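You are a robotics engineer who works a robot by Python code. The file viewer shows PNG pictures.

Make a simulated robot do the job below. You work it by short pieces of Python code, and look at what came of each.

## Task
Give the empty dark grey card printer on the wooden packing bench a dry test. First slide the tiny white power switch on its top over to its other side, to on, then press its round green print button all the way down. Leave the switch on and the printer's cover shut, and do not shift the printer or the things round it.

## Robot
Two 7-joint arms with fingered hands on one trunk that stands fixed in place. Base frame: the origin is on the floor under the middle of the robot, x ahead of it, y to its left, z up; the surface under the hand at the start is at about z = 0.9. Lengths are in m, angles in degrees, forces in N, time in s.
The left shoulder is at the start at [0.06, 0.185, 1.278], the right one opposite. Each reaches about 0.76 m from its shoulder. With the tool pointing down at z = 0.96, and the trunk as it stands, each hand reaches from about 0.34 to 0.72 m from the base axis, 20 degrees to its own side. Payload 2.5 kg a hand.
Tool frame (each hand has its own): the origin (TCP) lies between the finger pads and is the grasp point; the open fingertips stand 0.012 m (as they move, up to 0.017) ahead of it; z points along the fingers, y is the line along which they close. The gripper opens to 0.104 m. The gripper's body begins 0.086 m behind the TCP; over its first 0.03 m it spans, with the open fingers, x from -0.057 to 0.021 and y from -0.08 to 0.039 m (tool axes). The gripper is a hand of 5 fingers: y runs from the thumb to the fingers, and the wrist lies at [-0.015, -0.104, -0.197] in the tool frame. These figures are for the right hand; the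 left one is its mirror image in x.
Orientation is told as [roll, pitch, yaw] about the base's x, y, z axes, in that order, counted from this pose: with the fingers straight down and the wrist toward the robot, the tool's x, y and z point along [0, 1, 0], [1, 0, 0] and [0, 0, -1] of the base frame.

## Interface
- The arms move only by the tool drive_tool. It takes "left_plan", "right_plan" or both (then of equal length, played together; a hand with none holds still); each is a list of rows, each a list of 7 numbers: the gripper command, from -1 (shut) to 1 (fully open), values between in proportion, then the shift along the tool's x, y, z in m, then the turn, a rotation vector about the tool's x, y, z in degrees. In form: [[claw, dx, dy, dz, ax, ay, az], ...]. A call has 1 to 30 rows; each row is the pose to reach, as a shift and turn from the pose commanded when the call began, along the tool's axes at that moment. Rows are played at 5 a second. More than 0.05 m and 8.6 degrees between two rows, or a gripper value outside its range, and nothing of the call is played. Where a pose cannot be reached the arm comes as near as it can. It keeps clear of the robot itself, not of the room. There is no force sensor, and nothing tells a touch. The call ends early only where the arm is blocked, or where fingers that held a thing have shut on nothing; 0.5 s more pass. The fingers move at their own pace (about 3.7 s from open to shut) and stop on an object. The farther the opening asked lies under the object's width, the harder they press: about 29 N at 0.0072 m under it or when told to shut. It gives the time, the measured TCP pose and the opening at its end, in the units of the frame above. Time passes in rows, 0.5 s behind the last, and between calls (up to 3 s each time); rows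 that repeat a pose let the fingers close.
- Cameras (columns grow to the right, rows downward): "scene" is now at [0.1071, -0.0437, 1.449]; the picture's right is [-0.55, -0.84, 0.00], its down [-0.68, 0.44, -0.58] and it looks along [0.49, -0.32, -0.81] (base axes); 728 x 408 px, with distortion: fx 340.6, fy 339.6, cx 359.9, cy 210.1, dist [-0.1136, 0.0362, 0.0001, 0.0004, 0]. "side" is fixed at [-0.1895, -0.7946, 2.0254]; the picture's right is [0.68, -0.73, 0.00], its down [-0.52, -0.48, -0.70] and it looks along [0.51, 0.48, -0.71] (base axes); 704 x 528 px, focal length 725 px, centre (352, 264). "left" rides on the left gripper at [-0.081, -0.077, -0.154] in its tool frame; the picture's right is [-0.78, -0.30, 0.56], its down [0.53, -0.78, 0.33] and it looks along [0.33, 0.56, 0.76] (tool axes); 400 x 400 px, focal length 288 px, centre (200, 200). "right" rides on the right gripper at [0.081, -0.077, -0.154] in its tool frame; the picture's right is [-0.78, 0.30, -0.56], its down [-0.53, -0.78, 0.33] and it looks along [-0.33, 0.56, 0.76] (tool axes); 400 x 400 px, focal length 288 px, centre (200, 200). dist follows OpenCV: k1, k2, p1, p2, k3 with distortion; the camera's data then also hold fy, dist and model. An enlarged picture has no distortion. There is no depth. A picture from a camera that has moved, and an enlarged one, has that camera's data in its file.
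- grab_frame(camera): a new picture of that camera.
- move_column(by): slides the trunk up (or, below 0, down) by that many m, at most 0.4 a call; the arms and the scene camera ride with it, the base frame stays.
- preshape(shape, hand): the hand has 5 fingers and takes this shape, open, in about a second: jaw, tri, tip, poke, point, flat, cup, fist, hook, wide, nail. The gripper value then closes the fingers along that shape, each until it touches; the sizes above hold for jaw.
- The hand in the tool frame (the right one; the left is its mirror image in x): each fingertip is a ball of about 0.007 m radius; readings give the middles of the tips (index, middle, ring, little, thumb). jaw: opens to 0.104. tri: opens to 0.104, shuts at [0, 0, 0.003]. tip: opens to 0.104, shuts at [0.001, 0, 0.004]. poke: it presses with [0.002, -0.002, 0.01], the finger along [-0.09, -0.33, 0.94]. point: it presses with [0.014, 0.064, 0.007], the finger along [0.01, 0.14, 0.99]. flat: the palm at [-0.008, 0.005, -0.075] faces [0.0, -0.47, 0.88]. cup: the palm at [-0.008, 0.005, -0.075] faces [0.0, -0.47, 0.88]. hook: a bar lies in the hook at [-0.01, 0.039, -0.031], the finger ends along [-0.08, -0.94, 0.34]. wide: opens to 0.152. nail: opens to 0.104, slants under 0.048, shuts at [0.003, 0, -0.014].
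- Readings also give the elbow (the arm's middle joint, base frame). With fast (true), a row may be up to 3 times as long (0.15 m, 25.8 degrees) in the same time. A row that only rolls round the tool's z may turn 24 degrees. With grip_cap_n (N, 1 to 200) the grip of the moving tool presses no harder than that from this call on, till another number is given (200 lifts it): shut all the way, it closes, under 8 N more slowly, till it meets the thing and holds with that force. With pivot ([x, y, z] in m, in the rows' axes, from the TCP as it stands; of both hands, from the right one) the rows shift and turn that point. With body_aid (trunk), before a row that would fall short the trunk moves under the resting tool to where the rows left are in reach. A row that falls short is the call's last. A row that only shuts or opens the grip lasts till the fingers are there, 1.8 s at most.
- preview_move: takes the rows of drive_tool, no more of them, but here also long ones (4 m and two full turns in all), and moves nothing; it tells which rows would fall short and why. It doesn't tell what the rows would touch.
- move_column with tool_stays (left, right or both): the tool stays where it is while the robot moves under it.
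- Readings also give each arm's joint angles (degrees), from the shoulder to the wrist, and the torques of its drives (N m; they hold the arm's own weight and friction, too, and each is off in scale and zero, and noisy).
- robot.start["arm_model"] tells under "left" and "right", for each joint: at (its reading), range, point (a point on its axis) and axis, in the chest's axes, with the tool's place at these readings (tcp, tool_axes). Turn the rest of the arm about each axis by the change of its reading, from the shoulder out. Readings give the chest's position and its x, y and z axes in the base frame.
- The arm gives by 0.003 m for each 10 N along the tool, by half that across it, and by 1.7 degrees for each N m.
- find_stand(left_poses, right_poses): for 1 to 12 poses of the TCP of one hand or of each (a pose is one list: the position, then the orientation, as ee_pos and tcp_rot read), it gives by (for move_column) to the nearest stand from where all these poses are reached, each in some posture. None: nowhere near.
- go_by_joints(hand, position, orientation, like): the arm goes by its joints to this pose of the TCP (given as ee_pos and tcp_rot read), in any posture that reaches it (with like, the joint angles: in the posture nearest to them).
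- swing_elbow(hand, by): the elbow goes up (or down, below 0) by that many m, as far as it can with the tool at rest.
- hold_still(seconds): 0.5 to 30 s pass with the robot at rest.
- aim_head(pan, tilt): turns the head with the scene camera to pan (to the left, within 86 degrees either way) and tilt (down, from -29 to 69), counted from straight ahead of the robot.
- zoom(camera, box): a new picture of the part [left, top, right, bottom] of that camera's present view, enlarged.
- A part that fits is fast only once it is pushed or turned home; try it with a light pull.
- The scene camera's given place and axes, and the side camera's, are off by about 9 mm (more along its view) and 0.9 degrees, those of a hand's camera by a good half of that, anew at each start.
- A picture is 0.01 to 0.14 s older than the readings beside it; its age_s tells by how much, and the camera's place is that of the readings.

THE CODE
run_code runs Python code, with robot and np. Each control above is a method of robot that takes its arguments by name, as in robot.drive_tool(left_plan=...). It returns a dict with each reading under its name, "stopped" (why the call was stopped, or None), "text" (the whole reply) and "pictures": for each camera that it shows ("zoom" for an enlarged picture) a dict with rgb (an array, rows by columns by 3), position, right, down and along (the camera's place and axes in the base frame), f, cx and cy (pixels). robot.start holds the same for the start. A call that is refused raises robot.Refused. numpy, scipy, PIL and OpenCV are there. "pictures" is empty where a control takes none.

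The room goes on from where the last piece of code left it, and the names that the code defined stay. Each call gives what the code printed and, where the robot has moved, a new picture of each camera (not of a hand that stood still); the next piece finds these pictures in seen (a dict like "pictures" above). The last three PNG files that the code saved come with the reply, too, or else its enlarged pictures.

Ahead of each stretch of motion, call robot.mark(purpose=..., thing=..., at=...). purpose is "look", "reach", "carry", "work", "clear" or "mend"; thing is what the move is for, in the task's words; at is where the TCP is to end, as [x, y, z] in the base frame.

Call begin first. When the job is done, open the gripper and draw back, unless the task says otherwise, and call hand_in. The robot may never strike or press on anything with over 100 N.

Request:
begin()

```text
The code runs in /workdir/runs/start0.
time_s: 0.0
left_ee_pos: [0.5083, -0.0077, 1.3613]
left_tcp_rot: [0.0, 0.0, 0.1]
left_width: 0.1036
left_shape: jaw
left_fingertips: [[-0.0062, 0.0585, 0.0025], [0.0108, 0.0589, 0.0039], [0.0278, 0.0601, 0.0], [0.043, 0.0569, -0.0191], [0.0, -0.0582, 0.0016]]
left_joint angles: [107.1, -1.3, -45.3, 60.8, 46.8, -114.6, 44.0]
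left_joint torques: [10.17, 0.58, 2.4, 1.04, -0.3, 0.37, 0.04]
left_elbow: [0.3151, 0.1657, 1.3739]
right_ee_pos: [0.2912, -0.4442, 1.2648]
right_tcp_rot: [0.0, 0.0, 0.0]
right_width: 0.1037
right_shape: jaw
right_fingertips: [[0.0062, 0.0575, 0.0035], [-0.0109, 0.0589, 0.0045], [-0.0278, 0.0593, 0.0001], [-0.0427, 0.0571, -0.0194], [0.0, -0.059, 0.0019]]
right_joint angles: [-5.2, 76.4, 66.6, 105.2, 85.9, -115.2, 3.0]
right_joint torques: [2.14, 8.44, 2.99, 0.85, -0.04, 0.78, 0.09]
right_elbow: [0.0644, -0.4508, 1.2304]
trunk travel left (down, up): [-0.673, 0.267]
chest position: [0.0005, -0.0006, 1.2781]
chest axes: [[1.0, 0.0, 0.0], [0.0, 1.0, 0.0], [0.0, 0.0, 1.0]]
head pan, tilt: [-33.1, 54.5]
at 0 s; pictures: scene, right, left, side
```

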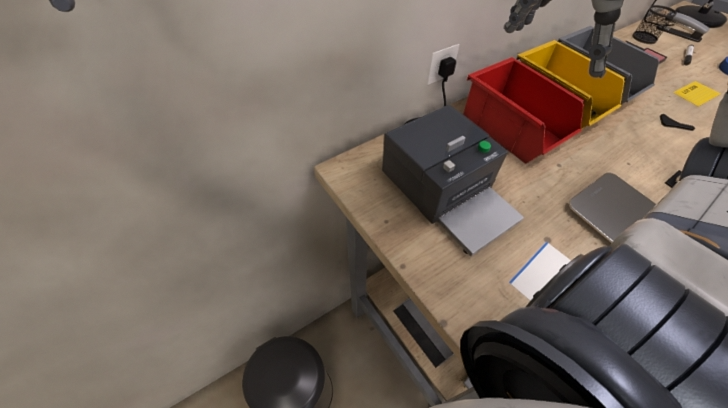

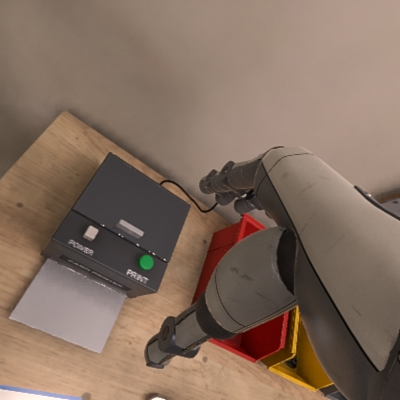

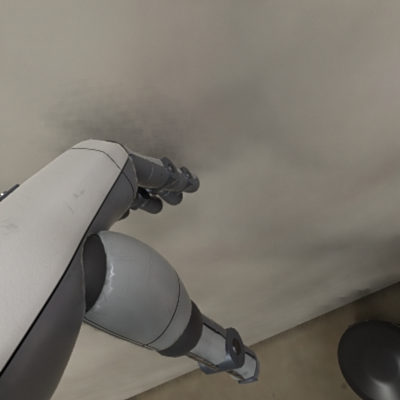

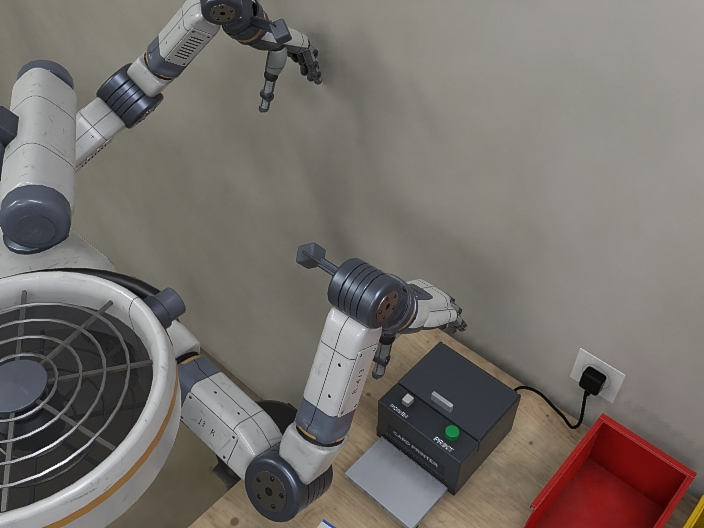

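```python
from PIL import Image
import cv2
print(robot.start.keys())
S=robot.start['pictures']
for k,p in S.items(): print(k,{a:b for a,b in p.items() if a!='rgb'})
print(robot.start['arm_model'])
z1=robot.zoom(camera='scene',box=[420,120,510,200])['pictures']['zoom']
z2=robot.zoom(camera='side',box=[370,370,490,470])['pictures']['zoom']
z3=robot.zoom(camera='right',box=[55,190,175,310])['pictures']['zoom']
for i,z in enumerate([z1,z2,z3]):
    print({a:b for a,b in z.items() if a!='rgb'}, z['rgb'].shape)
    Image.fromarray(z['rgb']).save(f'z{i}.png')
```

```text
dict_keys(['stopped', 'text', 'time_s', 'left_ee_pos', 'left_tcp_rot', 'left_width', 'left_shape', 'left_fingertips', 'left_joint angles', 'left_joint torques', 'left_elbow', 'right_ee_pos', 'right_tcp_rot', 'right_width', 'right_shape', 'right_fingertips', 'right_joint angles', 'right_joint torques', 'right_elbow', 'trunk travel left (down, up)', 'chest position', 'chest axes', 'head pan, tilt', 'pictures', 'arm_model'])
scene {'position': array([ 0.1071, -0.0437,  1.449 ]), 'right': array([-0.546 , -0.8378,  0.    ]), 'down': array([-0.6817,  0.4443, -0.5813]), 'along': array([ 0.487 , -0.3174, -0.8137]), 'f': 340.6, 'cx': 359.9, 'cy': 210.1, 'fy': 339.6, 'dist': array([-1.136e-01,  3.620e-02,  1.000e-04,  4.000e-04,  0.000e+00]), 'model': 'radial', 'age_s': 0.1}
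right {'position': array([ 0.2157, -0.3625,  1.4195]), 'right': array([ 0.2964, -0.7771,  0.5552]), 'down': array([-0.7773, -0.5342, -0.3325]), 'along': array([ 0.555 , -0.333 , -0.7623]), 'f': 287.7, 'cx': 200.0, 'cy': 200.0, 'age_s': 0.12}
left {'position': array([ 0.4304, -0.0896,  1.5169]), 'right': array([-0.2968, -0.7764, -0.556 ]), 'down': array([-0.7757,  0.5356, -0.3339]), 'along': array([ 0.5569,  0.3322, -0.7613]), 'f': 287.7, 'cx': 200.0, 'cy': 200.0, 'age_s': 0.111}
side {'position': array([-0.1895, -0.7946,  2.0254]), 'right': array([ 0.6815, -0.7318,  0.    ]), 'down': array([-0.5203, -0.4845, -0.7033]), 'along': array([ 0.5147,  0.4793, -0.7109]), 'f': 725.3, 'cx': 352.0, 'cy': 264.0, 'age_s': 0.11}
{'left': {'at': [107.11, -1.33, -45.3, 60.75, 46.8, -114.57, 43.98], 'range': [[-66.0, 170.0], [-23.0, 147.0], [-147.0, 147.0], [2.0, 144.0], [-164.0, 164.0], [-115.0, 115.0], [-172.0, 172.0]], 'point': [[0.06, 0.1262, 0.0], [0.06, 0.185, 0.0], [0.1374, 0.1831, 0.0238], [0.3135, 0.1645, 0.0928], [0.355, 0.1185, 0.1518], [0.4032, 0.0069, 0.2802], [0.4363, 0.0069, 0.2362]], 'axis': [[0.0, -1.0, 0.0], [-0.2943, 0.0, 0.9557], [-0.9555, 0.0232, -0.2942], [0.1936, -0.7031, -0.6842], [-0.2725, 0.6314, -0.726], [-0.5545, -0.7197, -0.4178], [-0.6018, 0.0, 0.7987]], 'slides': [False, False, False, False, False, False, False], 'tcp': [0.5076, -0.0081, 0.0829], 'tool_axes': [[-0.0001, 1.0, -0.0001], [1.0, 0.0001, 0.0], [0.0, -0.0001, -1.0]]}, 'right': {'at': [-5.21, 76.43, 66.56, 105.23, 85.93, -115.17, 3.03], 'range': [[-66.0, 170.0], [-23.0, 147.0], [-147.0, 147.0], [2.0, 144.0], [-164.0, 164.0], [-115.0, 115.0], [-172.0, 172.0]], 'point': [[0.06, -0.1262, 0.0], [0.06, -0.185, 0.0], [0.0583, -0.2638, -0.0189], [0.0638, -0.4518, -0.0461], [0.1046, -0.4677, 0.0274], [0.187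, -0.4593, 0.1836], [0.2201, -0.4593, 0.1397]], 'axis': [[0.0, -1.0, 0.0], [-0.9959, 0.0, 0.0908], [-0.0213, -0.9721, -0.2337], [-0.8786, -0.0933, 0.4683], [0.4659, 0.0476, 0.8836], [0.0422, -0.9986, 0.0315], [0.6018, 0.0002, -0.7986]], 'slides': [False, False, False, False, False, False, False], 'tcp': [0.2914, -0.4443, -0.0136], 'tool_axes': [[0.0, 1.0, 0.0003], [1.0, 0.0, 0.0], [0.0, 0.0003, -1.0]]}}
{'position': array([ 0.1071, -0.0437,  1.449 ]), 'right': array([-0.546 , -0.8378,  0.    ]), 'down': array([-0.6817,  0.4443, -0.5813]), 'along': array([ 0.487 , -0.3174, -0.8137]), 'f': 1679.0, 'cx': -165.7, 'cy': 458.8, 'age_s': 0.1} (409, 728, 3)
{'position': array([-0.1895, -0.7946,  2.0254]), 'right': array([ 0.6815, -0.7318,  0.    ]), 'down': array([-0.5203, -0.4845, -0.7033]), 'along': array([ 0.5147,  0.4793, -0.7109]), 'f': 3829.8, 'cx': -59.8, 'cy': -559.7, 'age_s': 0.11} (528, 704, 3)
{'position': array([ 0.2157, -0.3625,  1.4195]), 'right': array([ 0.2964, -0.7771,  0.5552]), 'down': array([-0.7773, -0.5342, -0.3325]), 'along': array([ 0.555 , -0.333 , -0.7623]), 'f': 959.0, 'cx': 483.3, 'cy': 33.3, 'age_s': 0.12} (400, 400, 3)
at 0 s; pictures: z0.png, z1.png, z2.png
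```

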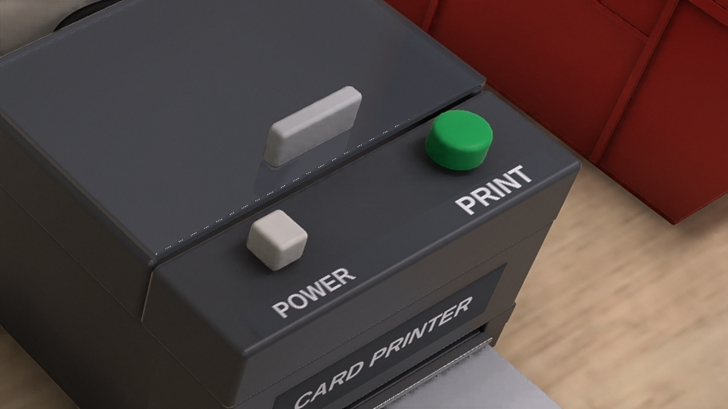

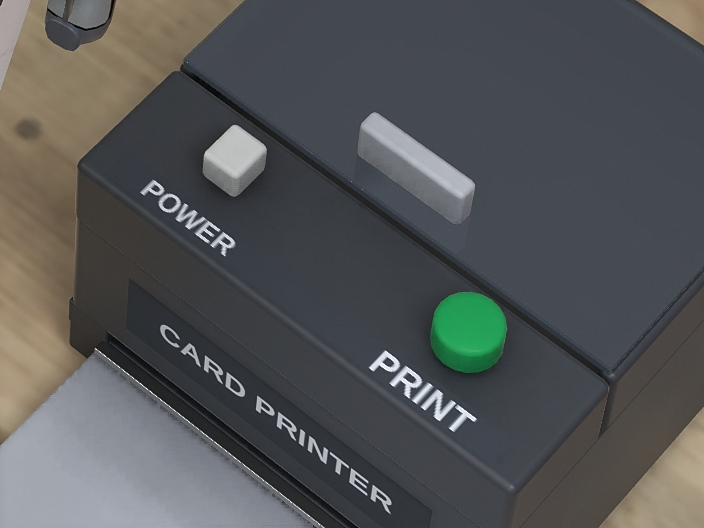

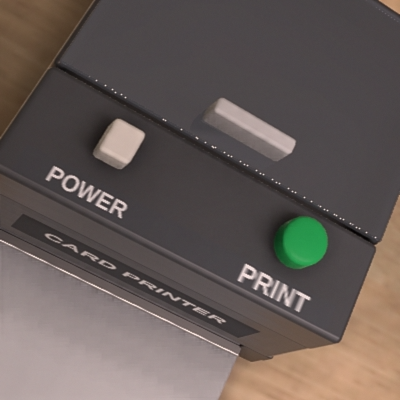

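```python
def ray(p,u,v):
    if 'dist' in p:
        K=np.array([[p['f'],0,p['cx']],[0,p['fy'],p['cy']],[0,0,1]])
        x,y=cv2.undistortPoints(np.array([[[u,v]]],float),K,p['dist'])[0,0]
    else:
        x=(u-p['cx'])/p['f'];y=(v-p['cy'])/p['f']
    d=p['along']+x*p['right']+y*p['down']
    return p['position'],d/np.linalg.norm(d)
def tri(obs):
    A=np.zeros((3,3));b=np.zeros(3);R=[]
    for p,u,v in obs:
        o,d=ray(p,u,v);M=np.eye(3)-np.outer(d,d);A+=M;b+=M@o;R.append((o,M))
    X=np.linalg.solve(A,b)
    return X,[np.round(M@(o-X),4) for o,M in R]
def proj(p,X):
    d=np.array(X)-p['position'];z=d@p['along']
    return np.array([p['cx']+p['f']*(d@p['right'])/z,p['cy']+p.get('fy',p['f'])*(d@p['down'])/z])
np.set_printoptions(precision=4,suppress=True)
pts={'sw':[(278,229),(235,147),(122,138)],'btn':[(462,131),(469,320),(304,240)],
'FL':[(246,353),(79,164),None],'FR':[(580,163),(513,492),(339,342)],'BL':[(155,265),(178,72),(54,69)],'BR':[(487,90),(608,382),(375,246)]}
for k,v in pts.items():
    X,r=tri([(z,*q) for z,q in zip([z1,z2,z3],v) if q])
    print(k,X,r)
a=robot.zoom(camera='scene',box=[432,152,468,184])['pictures']['zoom']
b=robot.zoom(camera='side',box=[385,380,435,425])['pictures']['zoom']
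c=robot.zoom(camera='right',box=[62,208,118,264])['pictures']['zoom']
for i,z in enumerate([a,b,c]):
    im=(255*(z['rgb']/255.)**0.6).astype(np.uint8)
    Image.fromarray(im).save(f'z{i}.png')
```

```text
sw [ 0.3644 -0.3984  1.0201] [array([-0.0011,  0.0023, -0.0025]), array([0.0071, 0.001 , 0.0043]), array([-0.006 , -0.0033, -0.0018])]
btn [ 0.3645 -0.4889  1.0199] [array([-0.0007,  0.0025, -0.003 ]), array([0.0075, 0.0006, 0.0044]), array([-0.0068, -0.0031, -0.0014])]
FL [ 0.338  -0.3592  1.0062] [array([-0.0041,  0.    , -0.0021]), array([ 0.0041, -0.    ,  0.0021])]
FR [ 0.336  -0.5285  1.0054] [array([-0.    ,  0.0028, -0.003 ]), array([0.007 , 0.0001, 0.0037]), array([-0.007 , -0.0029, -0.0007])]
BL [ 0.3822 -0.3611  1.0059] [array([-0.0002,  0.0024, -0.0018]), array([0.0068, 0.0011, 0.0043]), array([-0.0066, -0.0034, -0.0025])]
BR [ 0.3839 -0.5279  1.0055] [array([-0.0006,  0.0023, -0.0029]), array([0.0075, 0.0005, 0.0044]), array([-0.0068, -0.0028, -0.0015])]
at 0 s; pictures: z0.png, z1.png, z2.png
```

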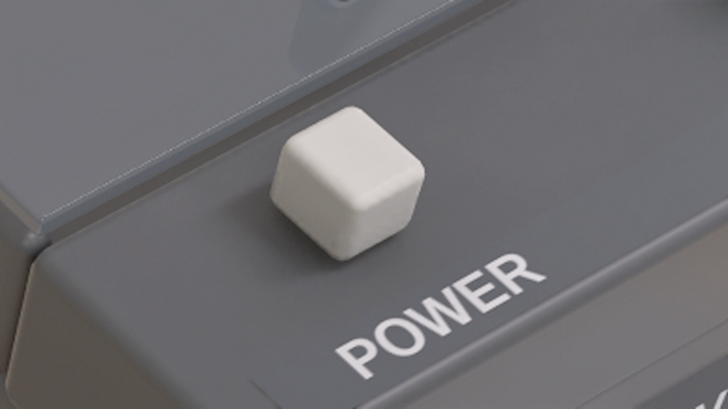

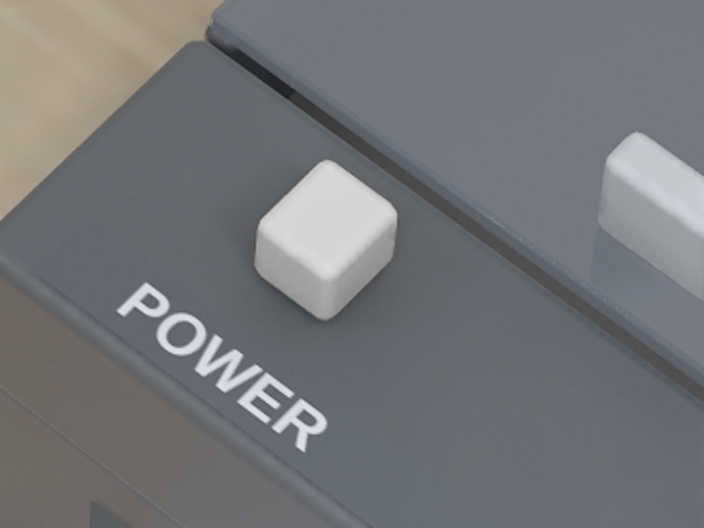

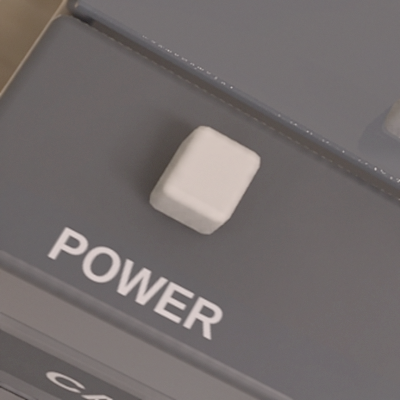

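```python
def rect(z,quad,W=168,D=47,s=5,m=15):
    # quad BL,BR,FR,FL
    dst=np.float32([[m,m],[m+W,m],[m+W,m+D],[m,m+D]])*s
    H=cv2.getPerspectiveTransform(np.float32(quad),dst)
    return cv2.warpPerspective(z['rgb'],H,((W+2*m)*s,(D+2*m)*s)),H
r1,H1=rect(z1,[pts[k][0] for k in ['BL','BR','FR','FL']])
r2,H2=rect(z2,[pts[k][1] for k in ['BL','BR','FR','FL']])
im=np.vstack([r1,r2]); im=(255*(im/255.)**0.7).astype(np.uint8)
Image.fromarray(im).save('r.png')
w=robot.zoom(camera='side',box=[330,320,550,528])['pictures']['zoom']
Image.fromarray(w['rgb']).save('w.png')
w2=robot.zoom(camera='scene',box=[360,90,560,270])['pictures']['zoom']
Image.fromarray(w2['rgb']).save('w2.png')
```

```text
at 0 s; pictures: r.png, w.png, w2.png
```

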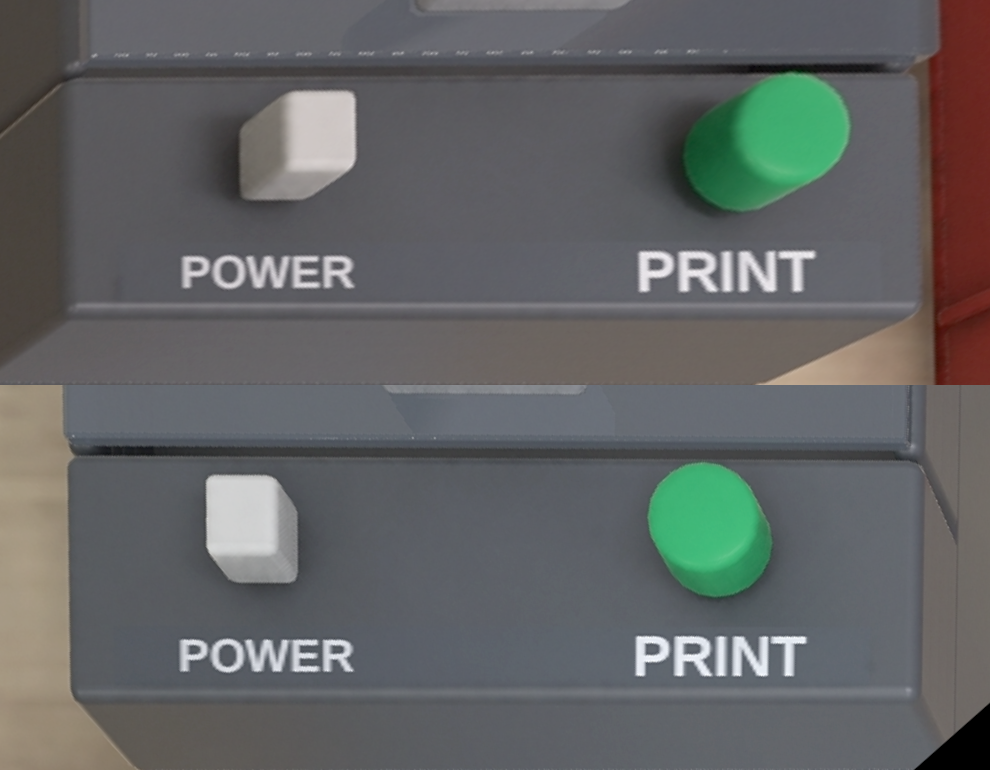

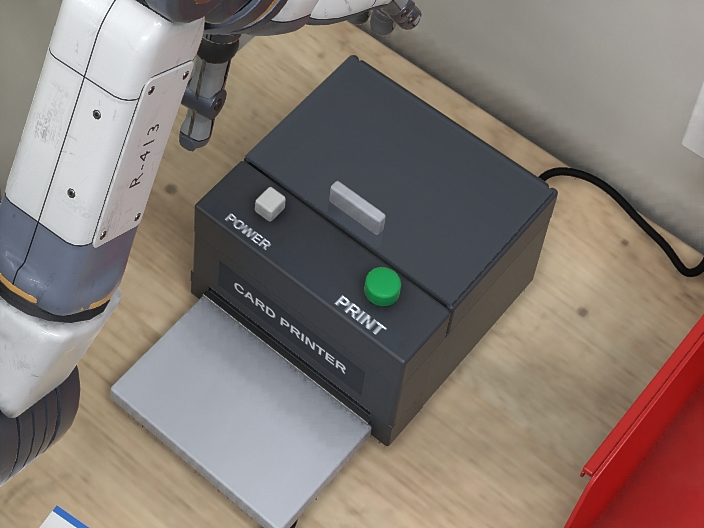

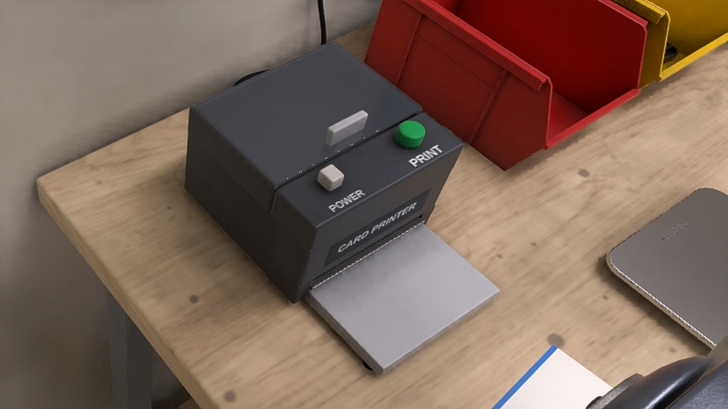

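```python
from scipy.spatial.transform import Rotation as Rot, Slerp
R0=np.array([[0,1,0],[1,0,0],[0,0,-1.]]).T
def Rof(rpy): return Rot.from_euler('xyz',rpy,degrees=True).as_matrix()@R0
cmd={'p':np.array(robot.start['right_ee_pos']),'R':Rof(robot.start['right_tcp_rot'])}
def row(p,R,g=1):
    return [g,*(cmd['R'].T@(np.array(p)-cmd['p'])).tolist(),*Rot.from_matrix(cmd['R'].T@R).as_rotvec(degrees=True).tolist()]
for rpy in ([0,0,0],[0,-10,0],[0,-19,0],[0,-15,-15],[0,-15,15]):
    R=Rof(rpy)
    r=robot.preview_move(right_plan=[row([0.362,-0.375,1.07],R),row([0.362,-0.375,1.018],R),row([0.362,-0.41,1.018],R),row([0.362,-0.41,1.05],R),row([0.362,-0.49,1.05],R),row([0.362,-0.49,1.02],R)])
    print(rpy,R[:,2],r['text'])
a=robot.zoom(camera='scene',box=[490,0,640,90])['pictures']['zoom']
b=robot.zoom(camera='side',box=[360,280,490,390])['pictures']['zoom']
c=robot.zoom(camera='side',box=[240,30,350,120])['pictures']['zoom']
cal0=(a,b,c)
for i,z in enumerate([a,b,c]):
    im=z['rgb'].copy()
    for h in ['left','right']:
        P=np.array(robot.start[h+'_ee_pos']);R=Rof(robot.start[h+'_tcp_rot'])
        for t in robot.start[h+'_fingertips']:
            X=P+R@np.array(t);uv=proj(z,X)
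            cv2.circle(im,tuple(int(x) for x in uv),int(0.007*z['f']/((X-z['position'])@z['along'])),(255,0,0),1)
    Image.fromarray(im).save(f'z{i}.png')
```

```text
[0, 0, 0] [ 0.  0. -1.] every row is in reach
right fingertips at the last pose, as now bent (base frame): [[0.42, -0.484, 1.017], [0.421, -0.501, 1.016], [0.421, -0.518, 1.02], [0.419, -0.533, 1.039], [0.303, -0.49, 1.018]]
[0, -10, 0] [ 0.1736  0.     -0.9848] every row is in reach
right fingertips at the last pose, as now bent (base frame): [[0.42, -0.484, 1.027], [0.421, -0.501, 1.026], [0.42, -0.518, 1.03], [0.415, -0.533, 1.048], [0.304, -0.49, 1.007]]
[0, -19, 0] [ 0.3256  0.     -0.9455] every row is in reach
right fingertips at the last pose, as now bent (base frame): [[0.418, -0.484, 1.036], [0.419, -0.501, 1.035], [0.418, -0.518, 1.039], [0.41, -0.533, 1.056], [0.307, -0.49, 0.999]]
[0, -15, -15] [ 0.25   -0.067  -0.9659] every row is in reach
right fingertips at the last pose, as now bent (base frame): [[0.419, -0.499, 1.032], [0.415, -0.516, 1.031], [0.41, -0.532, 1.035], [0.4, -0.545, 1.053], [0.308, -0.475, 1.002]]
[0, -15, 15] [ 0.25    0.067  -0.9659] every row is in reach
right fingertips at the last pose, as now bent (base frame): [[0.416, -0.469, 1.032], [0.421, -0.486, 1.031], [0.425, -0.502, 1.035], [0.422, -0.519, 1.053], [0.308, -0.505, 1.002]]
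at 0 s; pictures: scene, side, z0.png, z1.png, z2.png
```

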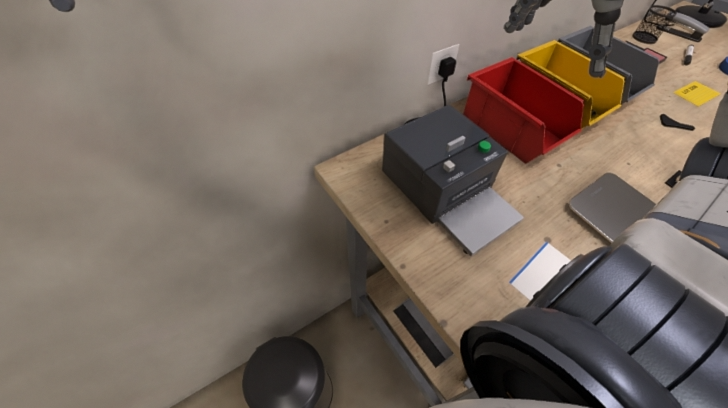

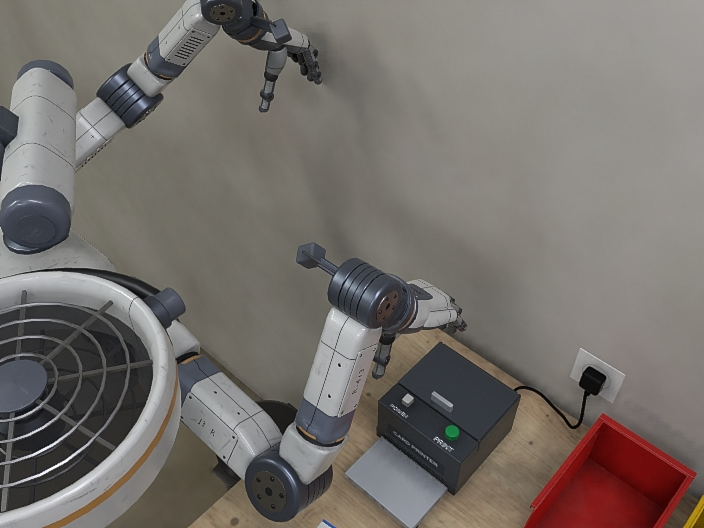

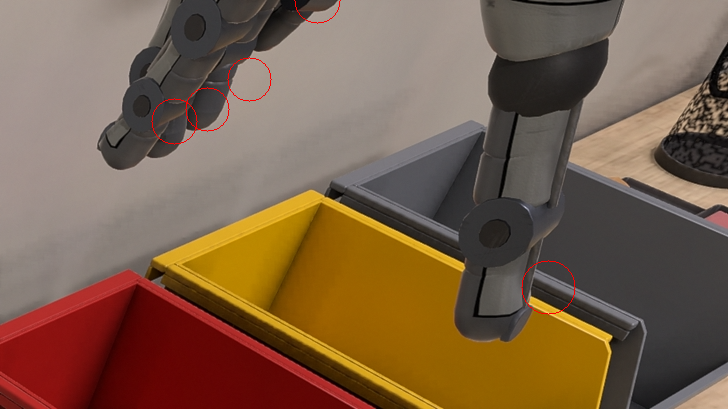

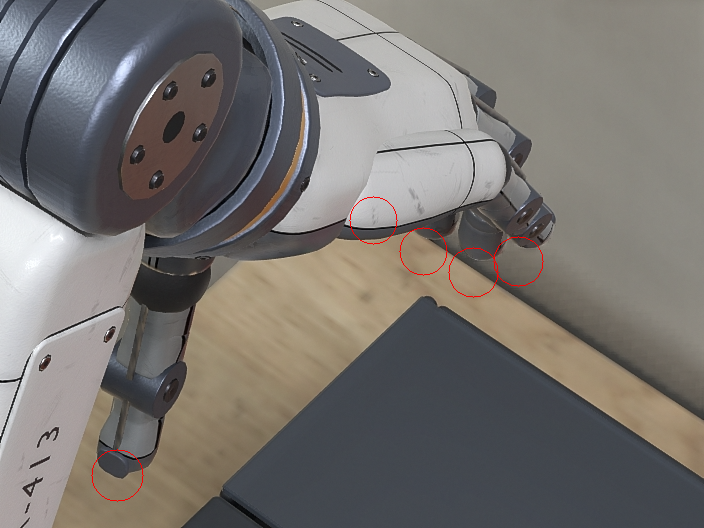

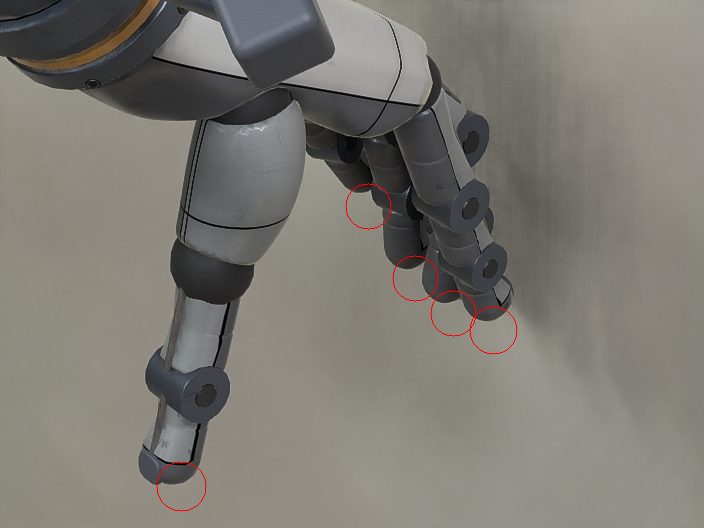

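```python
zr0=robot.zoom(camera='right',box=[130,150,370,390])['pictures']['zoom']
robot.mark(purpose='reach',thing='white power switch',at=[0.362,-0.378,1.07])
st=robot.preshape(shape='poke',hand='right')
print(st['text'])
def tips(st,h='right'):
    P=np.array(st[h+'_ee_pos']);R=Rof(st[h+'_tcp_rot'])
    return [P+R@np.array(t) for t in st[h+'_fingertips']]
def draw(z,st,name,extra=[]):
    im=z['rgb'].copy()
    for X in tips(st):
        uv=proj(z,X)
        cv2.circle(im,tuple(int(round(x)) for x in uv),int(0.007*z['f']/((X-z['position'])@z['along'])),(255,0,0),1)
    for X in extra:
        uv=proj(z,X);cv2.drawMarker(im,tuple(int(round(x)) for x in uv),(0,255,255),cv2.MARKER_CROSS,8,1)
    Image.fromarray(im).save(name)
st1=st
zs1=robot.zoom(camera='scene',box=[490,0,640,90])['pictures']['zoom']
zr1=robot.zoom(camera='right',box=[140,200,280,340])['pictures']['zoom']
draw(zr0,robot.start,'z0.png');draw(zs1,st,'z1.png');draw(zr1,st,'z2.png')
```

```text
time_s: 1.6
left_ee_pos: [0.5082, -0.0077, 1.3613]
left_tcp_rot: [0.0, 0.0, 0.1]
left_width: 0.1036
left_shape: jaw
left_fingertips: [[-0.0062, 0.0585, 0.0025], [0.0108, 0.0589, 0.0039], [0.0278, 0.0601, 0.0], [0.043, 0.0569, -0.0191], [0.0, -0.0582, 0.0016]]
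left_joint angles: [107.1, -1.3, -45.3, 60.8, 46.8, -114.6, 44.0]
left_joint torques: [10.24, 0.52, 2.11, 0.68, -0.28, 0.43, 0.04]
left_elbow: [0.3151, 0.1657, 1.3739]
right_ee_pos: [0.2911, -0.4442, 1.2648]
right_tcp_rot: [0.0, 0.0, 0.0]
right_width: 0.0003
right_shape: poke
right_fingertips: [[0.0022, 0.0059, 0.0051], [-0.0096, -0.0027, -0.0451], [-0.0247, -0.0065, -0.0521], [-0.0377, -0.0085, -0.0554], [0.011, 0.0024, -0.038]]
right_joint angles: [-5.2, 76.4, 66.6, 105.2, 85.9, -115.2, 3.0]
right_joint torques: [2.25, 8.41, 3.01, 0.54, -0.13, 0.69, 0.02]
right_elbow: [0.0644, -0.4508, 1.2304]
trunk travel left (down, up): [-0.673, 0.267]
chest position: [0.0005, -0.0006, 1.2781]
chest axes: [[1.0, 0.0, 0.0], [0.0, 1.0, 0.0], [0.0, 0.0, 1.0]]
head pan, tilt: [-33.1, 54.5]
at 2 s; pictures: scene, right, side, z0.png, z1.png, z2.png
```

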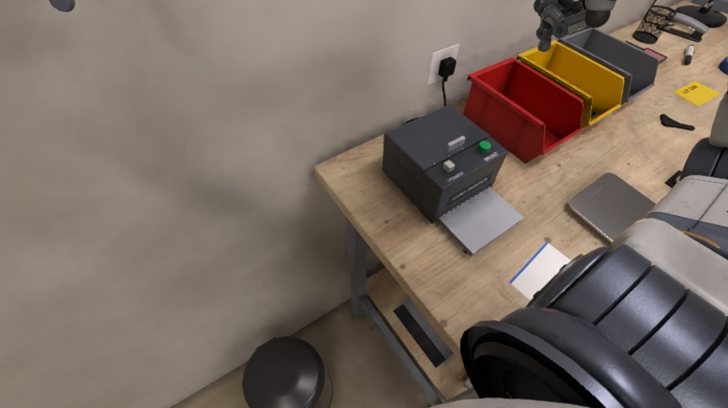

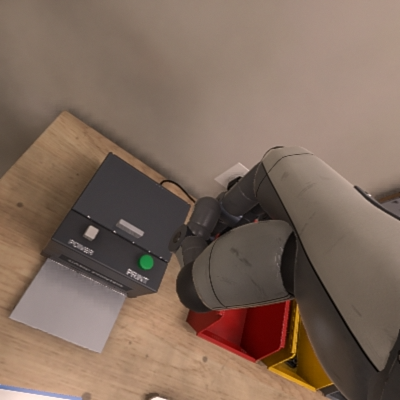

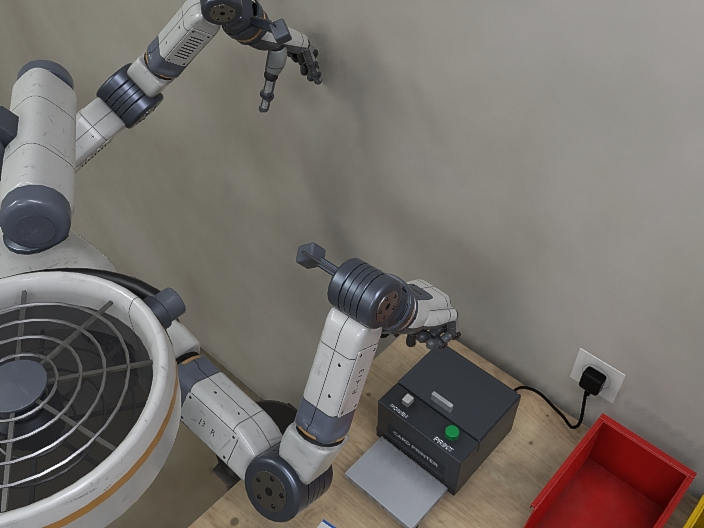

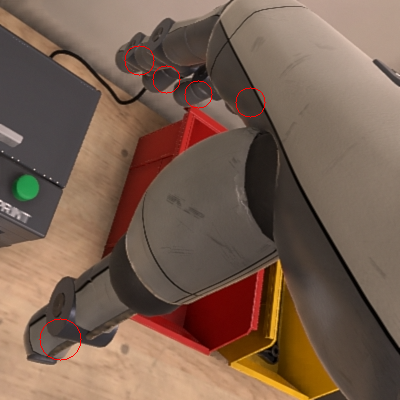

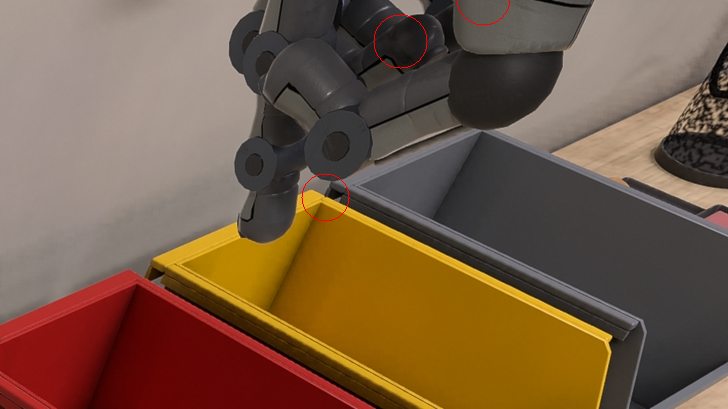

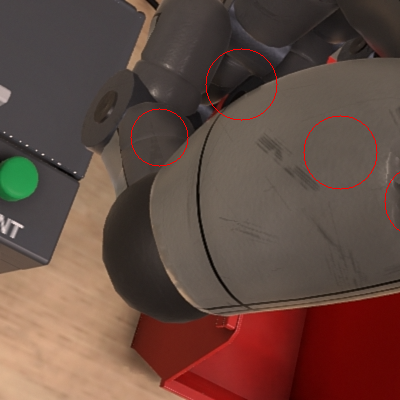

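```python
from scipy.optimize import least_squares
T0r=tips(robot.start);T0l=tips(robot.start,'left');T1=tips(st1)
known=[('scene',cal0[0],(122,146),T0r[0]),('scene',cal0[0],(484,315),T0r[4]),('scene',zs1,(266,217),T1[0]),
('side',cal0[1],(130,446),T0r[4]),('side',cal0[2],(176,459),T0l[4]),('side',cal0[2],(486,298),T0l[0]),('side',cal0[2],(444,281),T0l[1]),('side',cal0[2],(405,246),T0l[2]),
('right',zr0,(46,340),T0r[4]),('right',zr0,(130,59),T0r[0])]
unk={k:[(c,z,q) for c,z,q in zip(['scene','side','right'],[z1,z2,z3],v) if q] for k,v in pts.items()}
unk['lidBL']=[('scene',w2,(190,108)),('side',w,(352,56)),('right',S['right'],(110,152.5))]
unk['lidBR']=[('scene',w2,(332,42)),('side',w,(556,191)),('right',S['right'],(190.5,205))]
unk['trayL']=[('scene',w2,(383,369)),('side',w,(111,387)),('right',S['right'],(10,317))]
unk['corner']=[('scene',w2,(38,179)),('right',S['right'],(65,111))]
cams=['scene','side','right']
def corr(c,z,x):
    i=cams.index(c)*6;B=np.array([z['right'],z['down'],z['along']]).T
    B2=B@Rot.from_rotvec(x[i+3:i+6]).as_matrix()
    o=dict(z);o['position']=z['position']+B@x[i:i+3];o['right'],o['down'],o['along']=B2.T
    return o
def solve():
    names=list(unk)
    def res(x):
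        r=[]
        for i,c in enumerate(cams):
            s=0.55 if c=='right' else 1
            r+=list(x[i*6:i*6+3]/(s*np.array([.006,.006,.01])))+list(x[i*6+3:i*6+6]/np.radians(.6*s))
        def e(c,z,q,X,s):
            zc=corr(c,z,x);return list((proj(zc,X)-q)*((X-z['position'])@z['along'])/z['f']/s)
        for c,z,q,X in known: r+=e(c,z,q,X,.001)
        P={n:x[18+3*j:21+3*j] for j,n in enumerate(names)}
        for n in names:
            for c,z,q in unk[n]: r+=e(c,z,q,P[n],.0006)
        for n in ['FR','BL','BR']: r.append((P[n][2]-P['FL'][2])/.001)
        return np.array(r)
    x0=np.concatenate([np.zeros(18)]+[tri([(z,*q) for c,z,q in unk[n]])[0] for n in names])
    s=least_squares(res,x0,x_scale=0.01)
    C=np.linalg.inv(s.jac.T@s.jac);sd=np.sqrt(np.diag(C))
    print('cost',s.cost,len(s.fun),np.round(s.fun,1))
    for i,c in enumerate(cams): print(c,s.x[i*6:i*6+3],np.degrees(s.x[i*6+3:i*6+6]))
    P={n:s.x[18+3*j:21+3*j] for j,n in enumerate(names)}
    for j,n in enumerate(names): print(n,P[n],sd[18+3*j:21+3*j])
    return s.x,P
xs,P=solve()
```

```text
cost 19.344359038876323 97 [ 1.8 -0.3 -0.6  0.6 -0.   0.4 -0.3  0.  -0.  -0.7  0.   1.2  1.4 -0.5
 -0.8 -0.7  0.5  0.8  0.6  0.3  0.1 -1.2  1.   0.9 -0.1 -0.3 -0.2 -0.6
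 -0.1 -0.2  0.3 -0.2  0.3  0.1  0.5 -1.9 -1.2  1.6 -0.7 -0.8 -0.2  0.3
 -0.1  0.7 -0.2 -0.3 -0.5  0.5  0.3 -0.2 -0.6  0.4  0.4  0.6  1.   0.4
 -0.1 -0.7  0.2 -0.6  0.4  0.9  0.1 -0.4  0.4 -0.4  0.   0.3 -0.4 -0.3
  0.8  0.   0.3 -0.1  0.3  0.4 -0.4 -0.6 -0.9 -0.1 -0.3 -0.2  0.6  1.
 -0.6 -1.   0.7  0.5 -1.1  0.6  0.3  0.3  0.2 -0.4 -0.9  0.2 -0.4]
scene [ 0.011  -0.0019 -0.0059] [ 0.3424 -0.0007  0.2623]
side [-0.0017  0.0003 -0.0004] [-0.445   0.0143  0.699 ]
right [ 0.0046 -0.0017 -0.0045] [-0.242   0.1704  0.2704]
sw [ 0.3568 -0.4041  1.0274] [0.0013 0.0011 0.0022]
btn [ 0.3564 -0.494   1.0269] [0.0013 0.0013 0.0022]
FL [ 0.3272 -0.367   1.0133] [0.0012 0.0011 0.0022]
FR [ 0.328  -0.5333  1.0123] [0.0013 0.0015 0.0022]
BL [ 0.3747 -0.3672  1.0135] [0.0014 0.001  0.0023]
BR [ 0.3754 -0.5328  1.0129] [0.0015 0.0015 0.0023]
lidBL [ 0.4937 -0.3664  1.0116] [0.002  0.0011 0.0027]
lidBR [ 0.4936 -0.5329  1.013 ] [0.0021 0.0016 0.0027]
trayL [ 0.2324 -0.3787  0.9203] [0.0014 0.0013 0.003 ]
corner [ 0.5942 -0.2535  0.8968] [0.0034 0.0017 0.0043]
at 2 s; pictures: none, as the robot has not moved
```

```python
TIP=np.array([0.0022,0.0059,0.0051])
Rw=Rof([0,-15,0])
def tcp_for(tip,R=None): return np.array(tip)-(Rw if R is None else R)@TIP
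def play(poses,preview=False):
    rows=[row(p,R) for p,R in poses]
    if preview: return robot.preview_move(right_plan=rows)
    r=robot.drive_tool(right_plan=rows)
    cmd['p'],cmd['R']=np.array(poses[-1][0]),poses[-1][1]
    print('stopped',r['stopped'],'t',r['time_s'],'ee',r['right_ee_pos'],r['right_tcp_rot'],'cmd',cmd['p'],'\ntip',tips(r)[0],r['right_fingertips'][0],'\nq',r['right_joint angles'],'tau',r['right_joint torques'],'elbow',r['right_elbow'],'chest',r['chest position'])
    return r
def line(p,R,n):
    sl=Slerp([0,1],Rot.from_matrix([cmd['R'],R]));out=[]
    for i in range(1,n+1):
        t=i/n;s=t*t*(3-2*t)
        out.append((cmd['p']+(np.array(p)-cmd['p'])*s,sl(s).as_matrix()))
    return out
goal=tcp_for([0.357,-0.384,1.046])
poses=line(goal,Rw,11)
pv=play(poses,True);print(pv['text'])
if 'every row is in reach' in pv['text']:
    robot.mark(purpose='reach',thing='white power switch',at=goal.tolist())
    st=play(poses);st2=st
    zs2=robot.zoom(camera='scene',box=[410,115,510,195])['pictures']['zoom']
    zd2=robot.zoom(camera='side',box=[360,350,480,450])['pictures']['zoom']
    zr2=robot.zoom(camera='right',box=[90,180,270,360])['pictures']['zoom']
    for i,(c,z) in enumerate(zip(cams,[zs2,zd2,zr2])): draw(corr(c,z,xs),st,f'z{i}.png',[P[k] for k in pts])
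```

```text
every row is in reach
right fingertips at the last pose, as now bent (base frame): [[0.357, -0.384, 1.046], [0.336, -0.395, 1.092], [0.33, -0.411, 1.098], [0.327, -0.424, 1.101], [0.342, -0.375, 1.086]]
stopped None t 4.3 ee [0.3496, -0.3872, 1.0486] [-0.2, -14.8, 0.1] cmd [ 0.35   -0.3862  1.0494] 
tip [ 0.35   -0.3859  1.0452] [0.0013, -0.0005, 0.0034] 
q [-22.9, 32.8, 49.1, 128.9, 58.5, -74.4, -9.4] tau [1.21, 4.84, 3.13, 2.95, 0.09, 0.92, 0.04] elbow [-0.0116, -0.3401, 1.0729] chest [0.0005, -0.0006, 1.2783]
at 4 s; pictures: scene, right, side, z0.png, z1.png, z2.png
```

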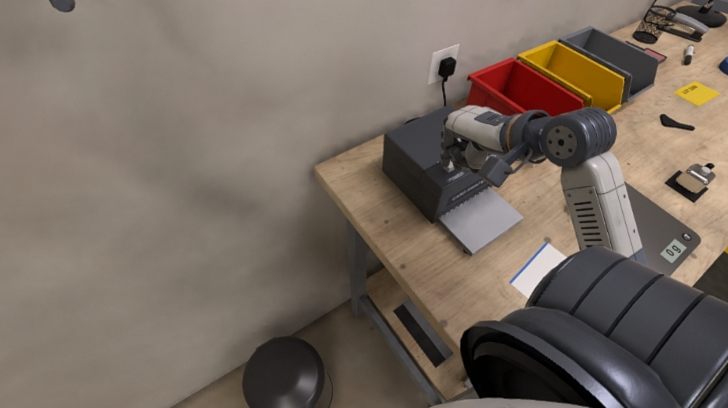

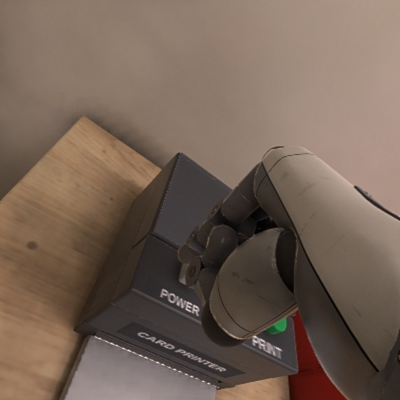

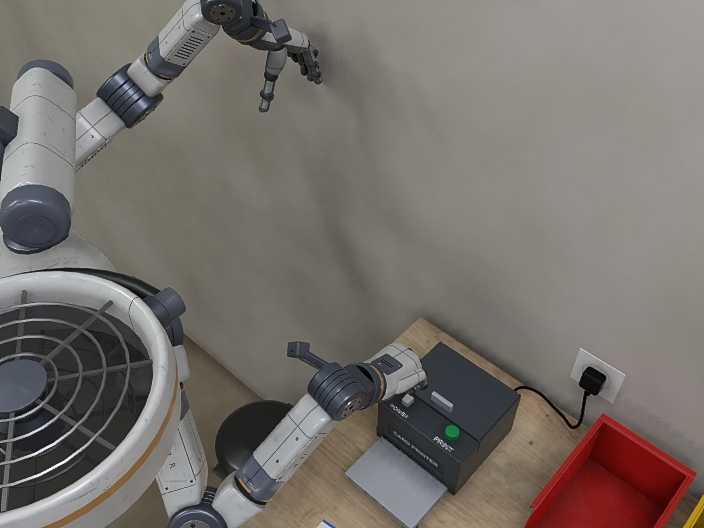

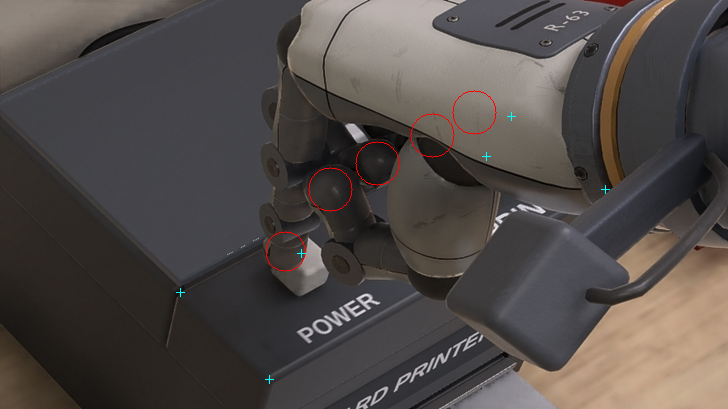

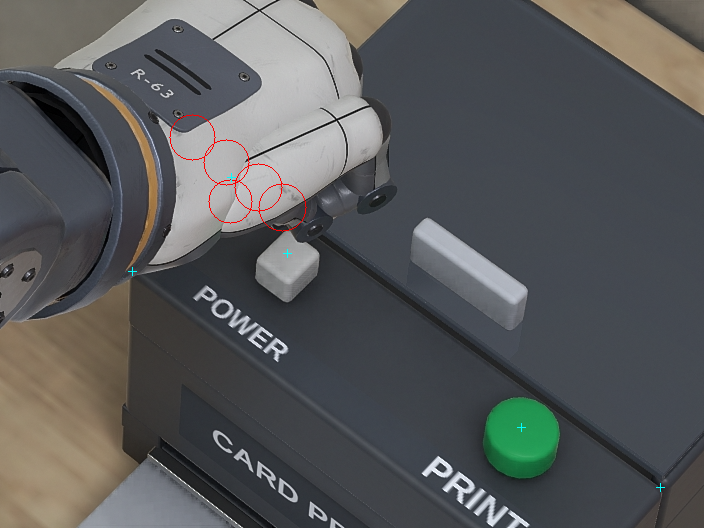

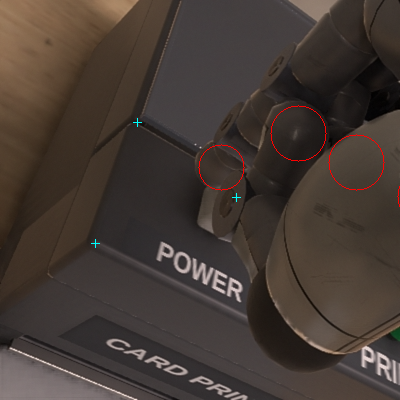

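```python
print(st['right_fingertips'])
known=[k for k in known if k[1] is not zs1]
known+=[('scene',zs2,(285,250),tips(st)[0]),('right',zr2,(220,167),tips(st)[0])]
unk['BL'].append(('right',zr2,(134,125)));unk['FL'].append(('right',zr2,(94,245)))
sr2=seen['right']
unk['lidBL'].append(('right',sr2,(179,153)));unk['corner'].append(('right',sr2,(84,116)));unk['FR'].append(('right',sr2,(297,372)))
xs,P=solve()
a=robot.zoom(camera='scene',box=[425,145,475,185]);print(a['text'])
draw(corr('scene',a['pictures']['zoom'],xs),st,'z0.png')
```

```text
[[0.0013, -0.0005, 0.0034], [-0.0089, -0.0044, -0.0465], [-0.0247, -0.0072, -0.055], [-0.0366, -0.0093, -0.0617], [0.0063, -0.0029, -0.0411]]
cost 22.412498507017087 109 [ 1.6 -0.5 -0.6  0.4  0.2  0.5  0.   0.  -0.  -0.8 -0.2  1.3  1.6 -0.7
 -0.9 -1.  -0.   0.5  0.9  0.2  0.4 -1.   0.  -0.3 -0.2 -0.5 -0.1 -0.3
  0.3 -0.3  0.4  0.   0.1 -1.8 -1.3  1.9 -0.  -0.   0.1  0.3 -0.7 -0.6
 -0.2  0.2 -0.1  0.7 -0.2 -0.3 -0.4  0.4  0.3 -0.1 -0.4  0.5  0.6  0.7
 -0.3 -0.2  0.9  0.5 -0.1 -0.6  0.  -0.3  0.3 -0.3  0.4  1.5 -0.1 -0.2
  0.3 -0.3  0.8 -0.7 -0.2  0.3 -0.4 -0.4  0.8  0.3  0.5 -0.1  0.2  0.6
  0.1 -0.3 -0.5 -0.6 -1.2 -0.1 -0.5 -0.3  0.9  1.4 -0.2 -0.8  0.6  0.5
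 -1.   0.1  0.5 -0.3 -0.4 -1.4 -0.1  1.2 -1.  -0.  -0.3]
scene [ 0.0096 -0.0027 -0.0057] [0.2379 0.1494 0.2737]
side [ 0.0002  0.0001 -0.0001] [-0.46   -0.0957  0.7753]
right [ 0.0054 -0.0023 -0.0047] [-0.3358 -0.0077  0.1625]
sw [ 0.3562 -0.4038  1.0277] [0.001  0.0008 0.0013]
btn [ 0.3558 -0.4937  1.0271] [0.001  0.001  0.0013]
FL [ 0.3266 -0.3668  1.0135] [0.0009 0.0008 0.0012]
FR [ 0.3272 -0.5329  1.0126] [0.001  0.0011 0.0011]
BL [ 0.3738 -0.3668  1.0135] [0.001  0.0008 0.0012]
BR [ 0.3746 -0.5324  1.0132] [0.0011 0.0011 0.0012]
lidBL [ 0.4926 -0.3661  1.0119] [0.0013 0.0008 0.0012]
lidBR [ 0.4926 -0.5324  1.0132] [0.0014 0.0011 0.0014]
trayL [ 0.2315 -0.3783  0.921 ] [0.001  0.001  0.0019]
corner [ 0.5906 -0.2529  0.9001] [0.0022 0.0009 0.0019]
9.94 times; it has an f, cx and cy of its own
at 4 s; pictures: z0.png
```

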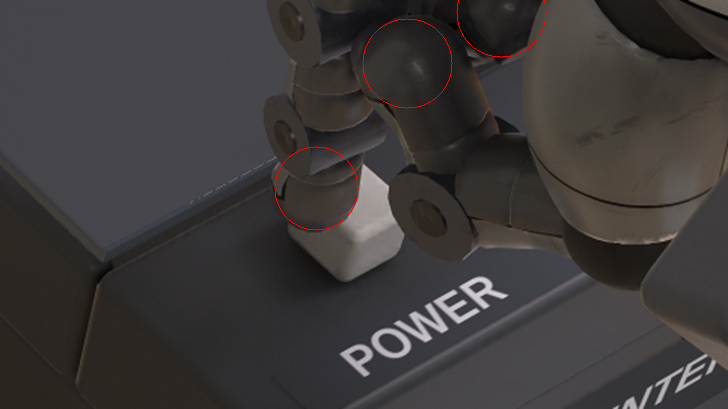

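```python
th1=tri([(corr('scene',zs2,xs),343,265),(corr('right',zr2,xs),226,207)])
th2=tri([(corr('scene',zs2,xs),440,268),(corr('right',zr2,xs),305,305)])
print(th1,th2,tips(st)[0])
TIP=np.array([0.0013,-0.0005,0.0034])
if min(th1[0][2],th2[0][2])-tips(st)[0][2]>0.012:
    poses=line(tcp_for([0.3562,-0.385,1.0232]),Rw,4)
    robot.mark(purpose='reach',thing='white power switch',at=poses[-1][0].tolist())
    st=play(poses)
    poses=line(tcp_for([0.3562,-0.395,1.0232]),Rw,4)
    robot.mark(purpose='work',thing='white power switch',at=poses[-1][0].tolist())
    st=play(poses)
    def views():
        a=robot.zoom(camera='scene',box=[425,145,475,185])['pictures']['zoom']
        b=robot.zoom(camera='side',box=[360,350,480,450])['pictures']['zoom']
        c=robot.zoom(camera='right',box=[90,180,270,360])['pictures']['zoom']
        for i,(cn,z) in enumerate(zip(cams,[a,b,c])): draw(corr(cn,z,xs),st,f'z{i}.png',[P[k] for k in pts])
        return a,b,c
    v3=views()
```

```text
(array([ 0.3183, -0.374 ,  1.0727]), [array([ 0.0001, -0.0001,  0.0001]), array([-0.0001,  0.0001, -0.0001])]) (array([ 0.2922, -0.3831,  1.0913]), [array([-0.0005,  0.0007, -0.0009]), array([ 0.0005, -0.0007,  0.0009])]) [ 0.35   -0.3859  1.0452]
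stopped None t 5.4 ee [0.3552, -0.3866, 1.0255] [-0.2, -14.8, 0.0] cmd [ 0.3558 -0.3863  1.0266] 
tip [ 0.3556 -0.3853  1.0221] [0.0013, -0.0005, 0.0034] 
q [-23.2, 30.7, 46.0, 126.5, 56.3, -70.7, -11.9] tau [0.88, 4.39, 3.25, 3.58, 0.09, 0.92, 0.05] elbow [-0.0162, -0.3337, 1.064] chest [0.0005, -0.0006, 1.2783]
stopped None t 6.7 ee [0.356, -0.3962, 1.0253] [-0.1, -14.8, 0.1] cmd [ 0.3558 -0.3963  1.0266] 
tip [ 0.3564 -0.3949  1.0219] [0.0013, -0.0005, 0.0034] 
q [-23.1, 31.5, 47.1, 124.5, 57.9, -70.5, -13.4] tau [1.94, 6.05, 3.93, 2.79, -0.08, 0.97, 0.01] elbow [-0.0141, -0.3394, 1.0679] chest [0.0005, -0.0004, 1.2783]
at 7 s; pictures: scene, right, side, z0.png, z1.png, z2.png
```

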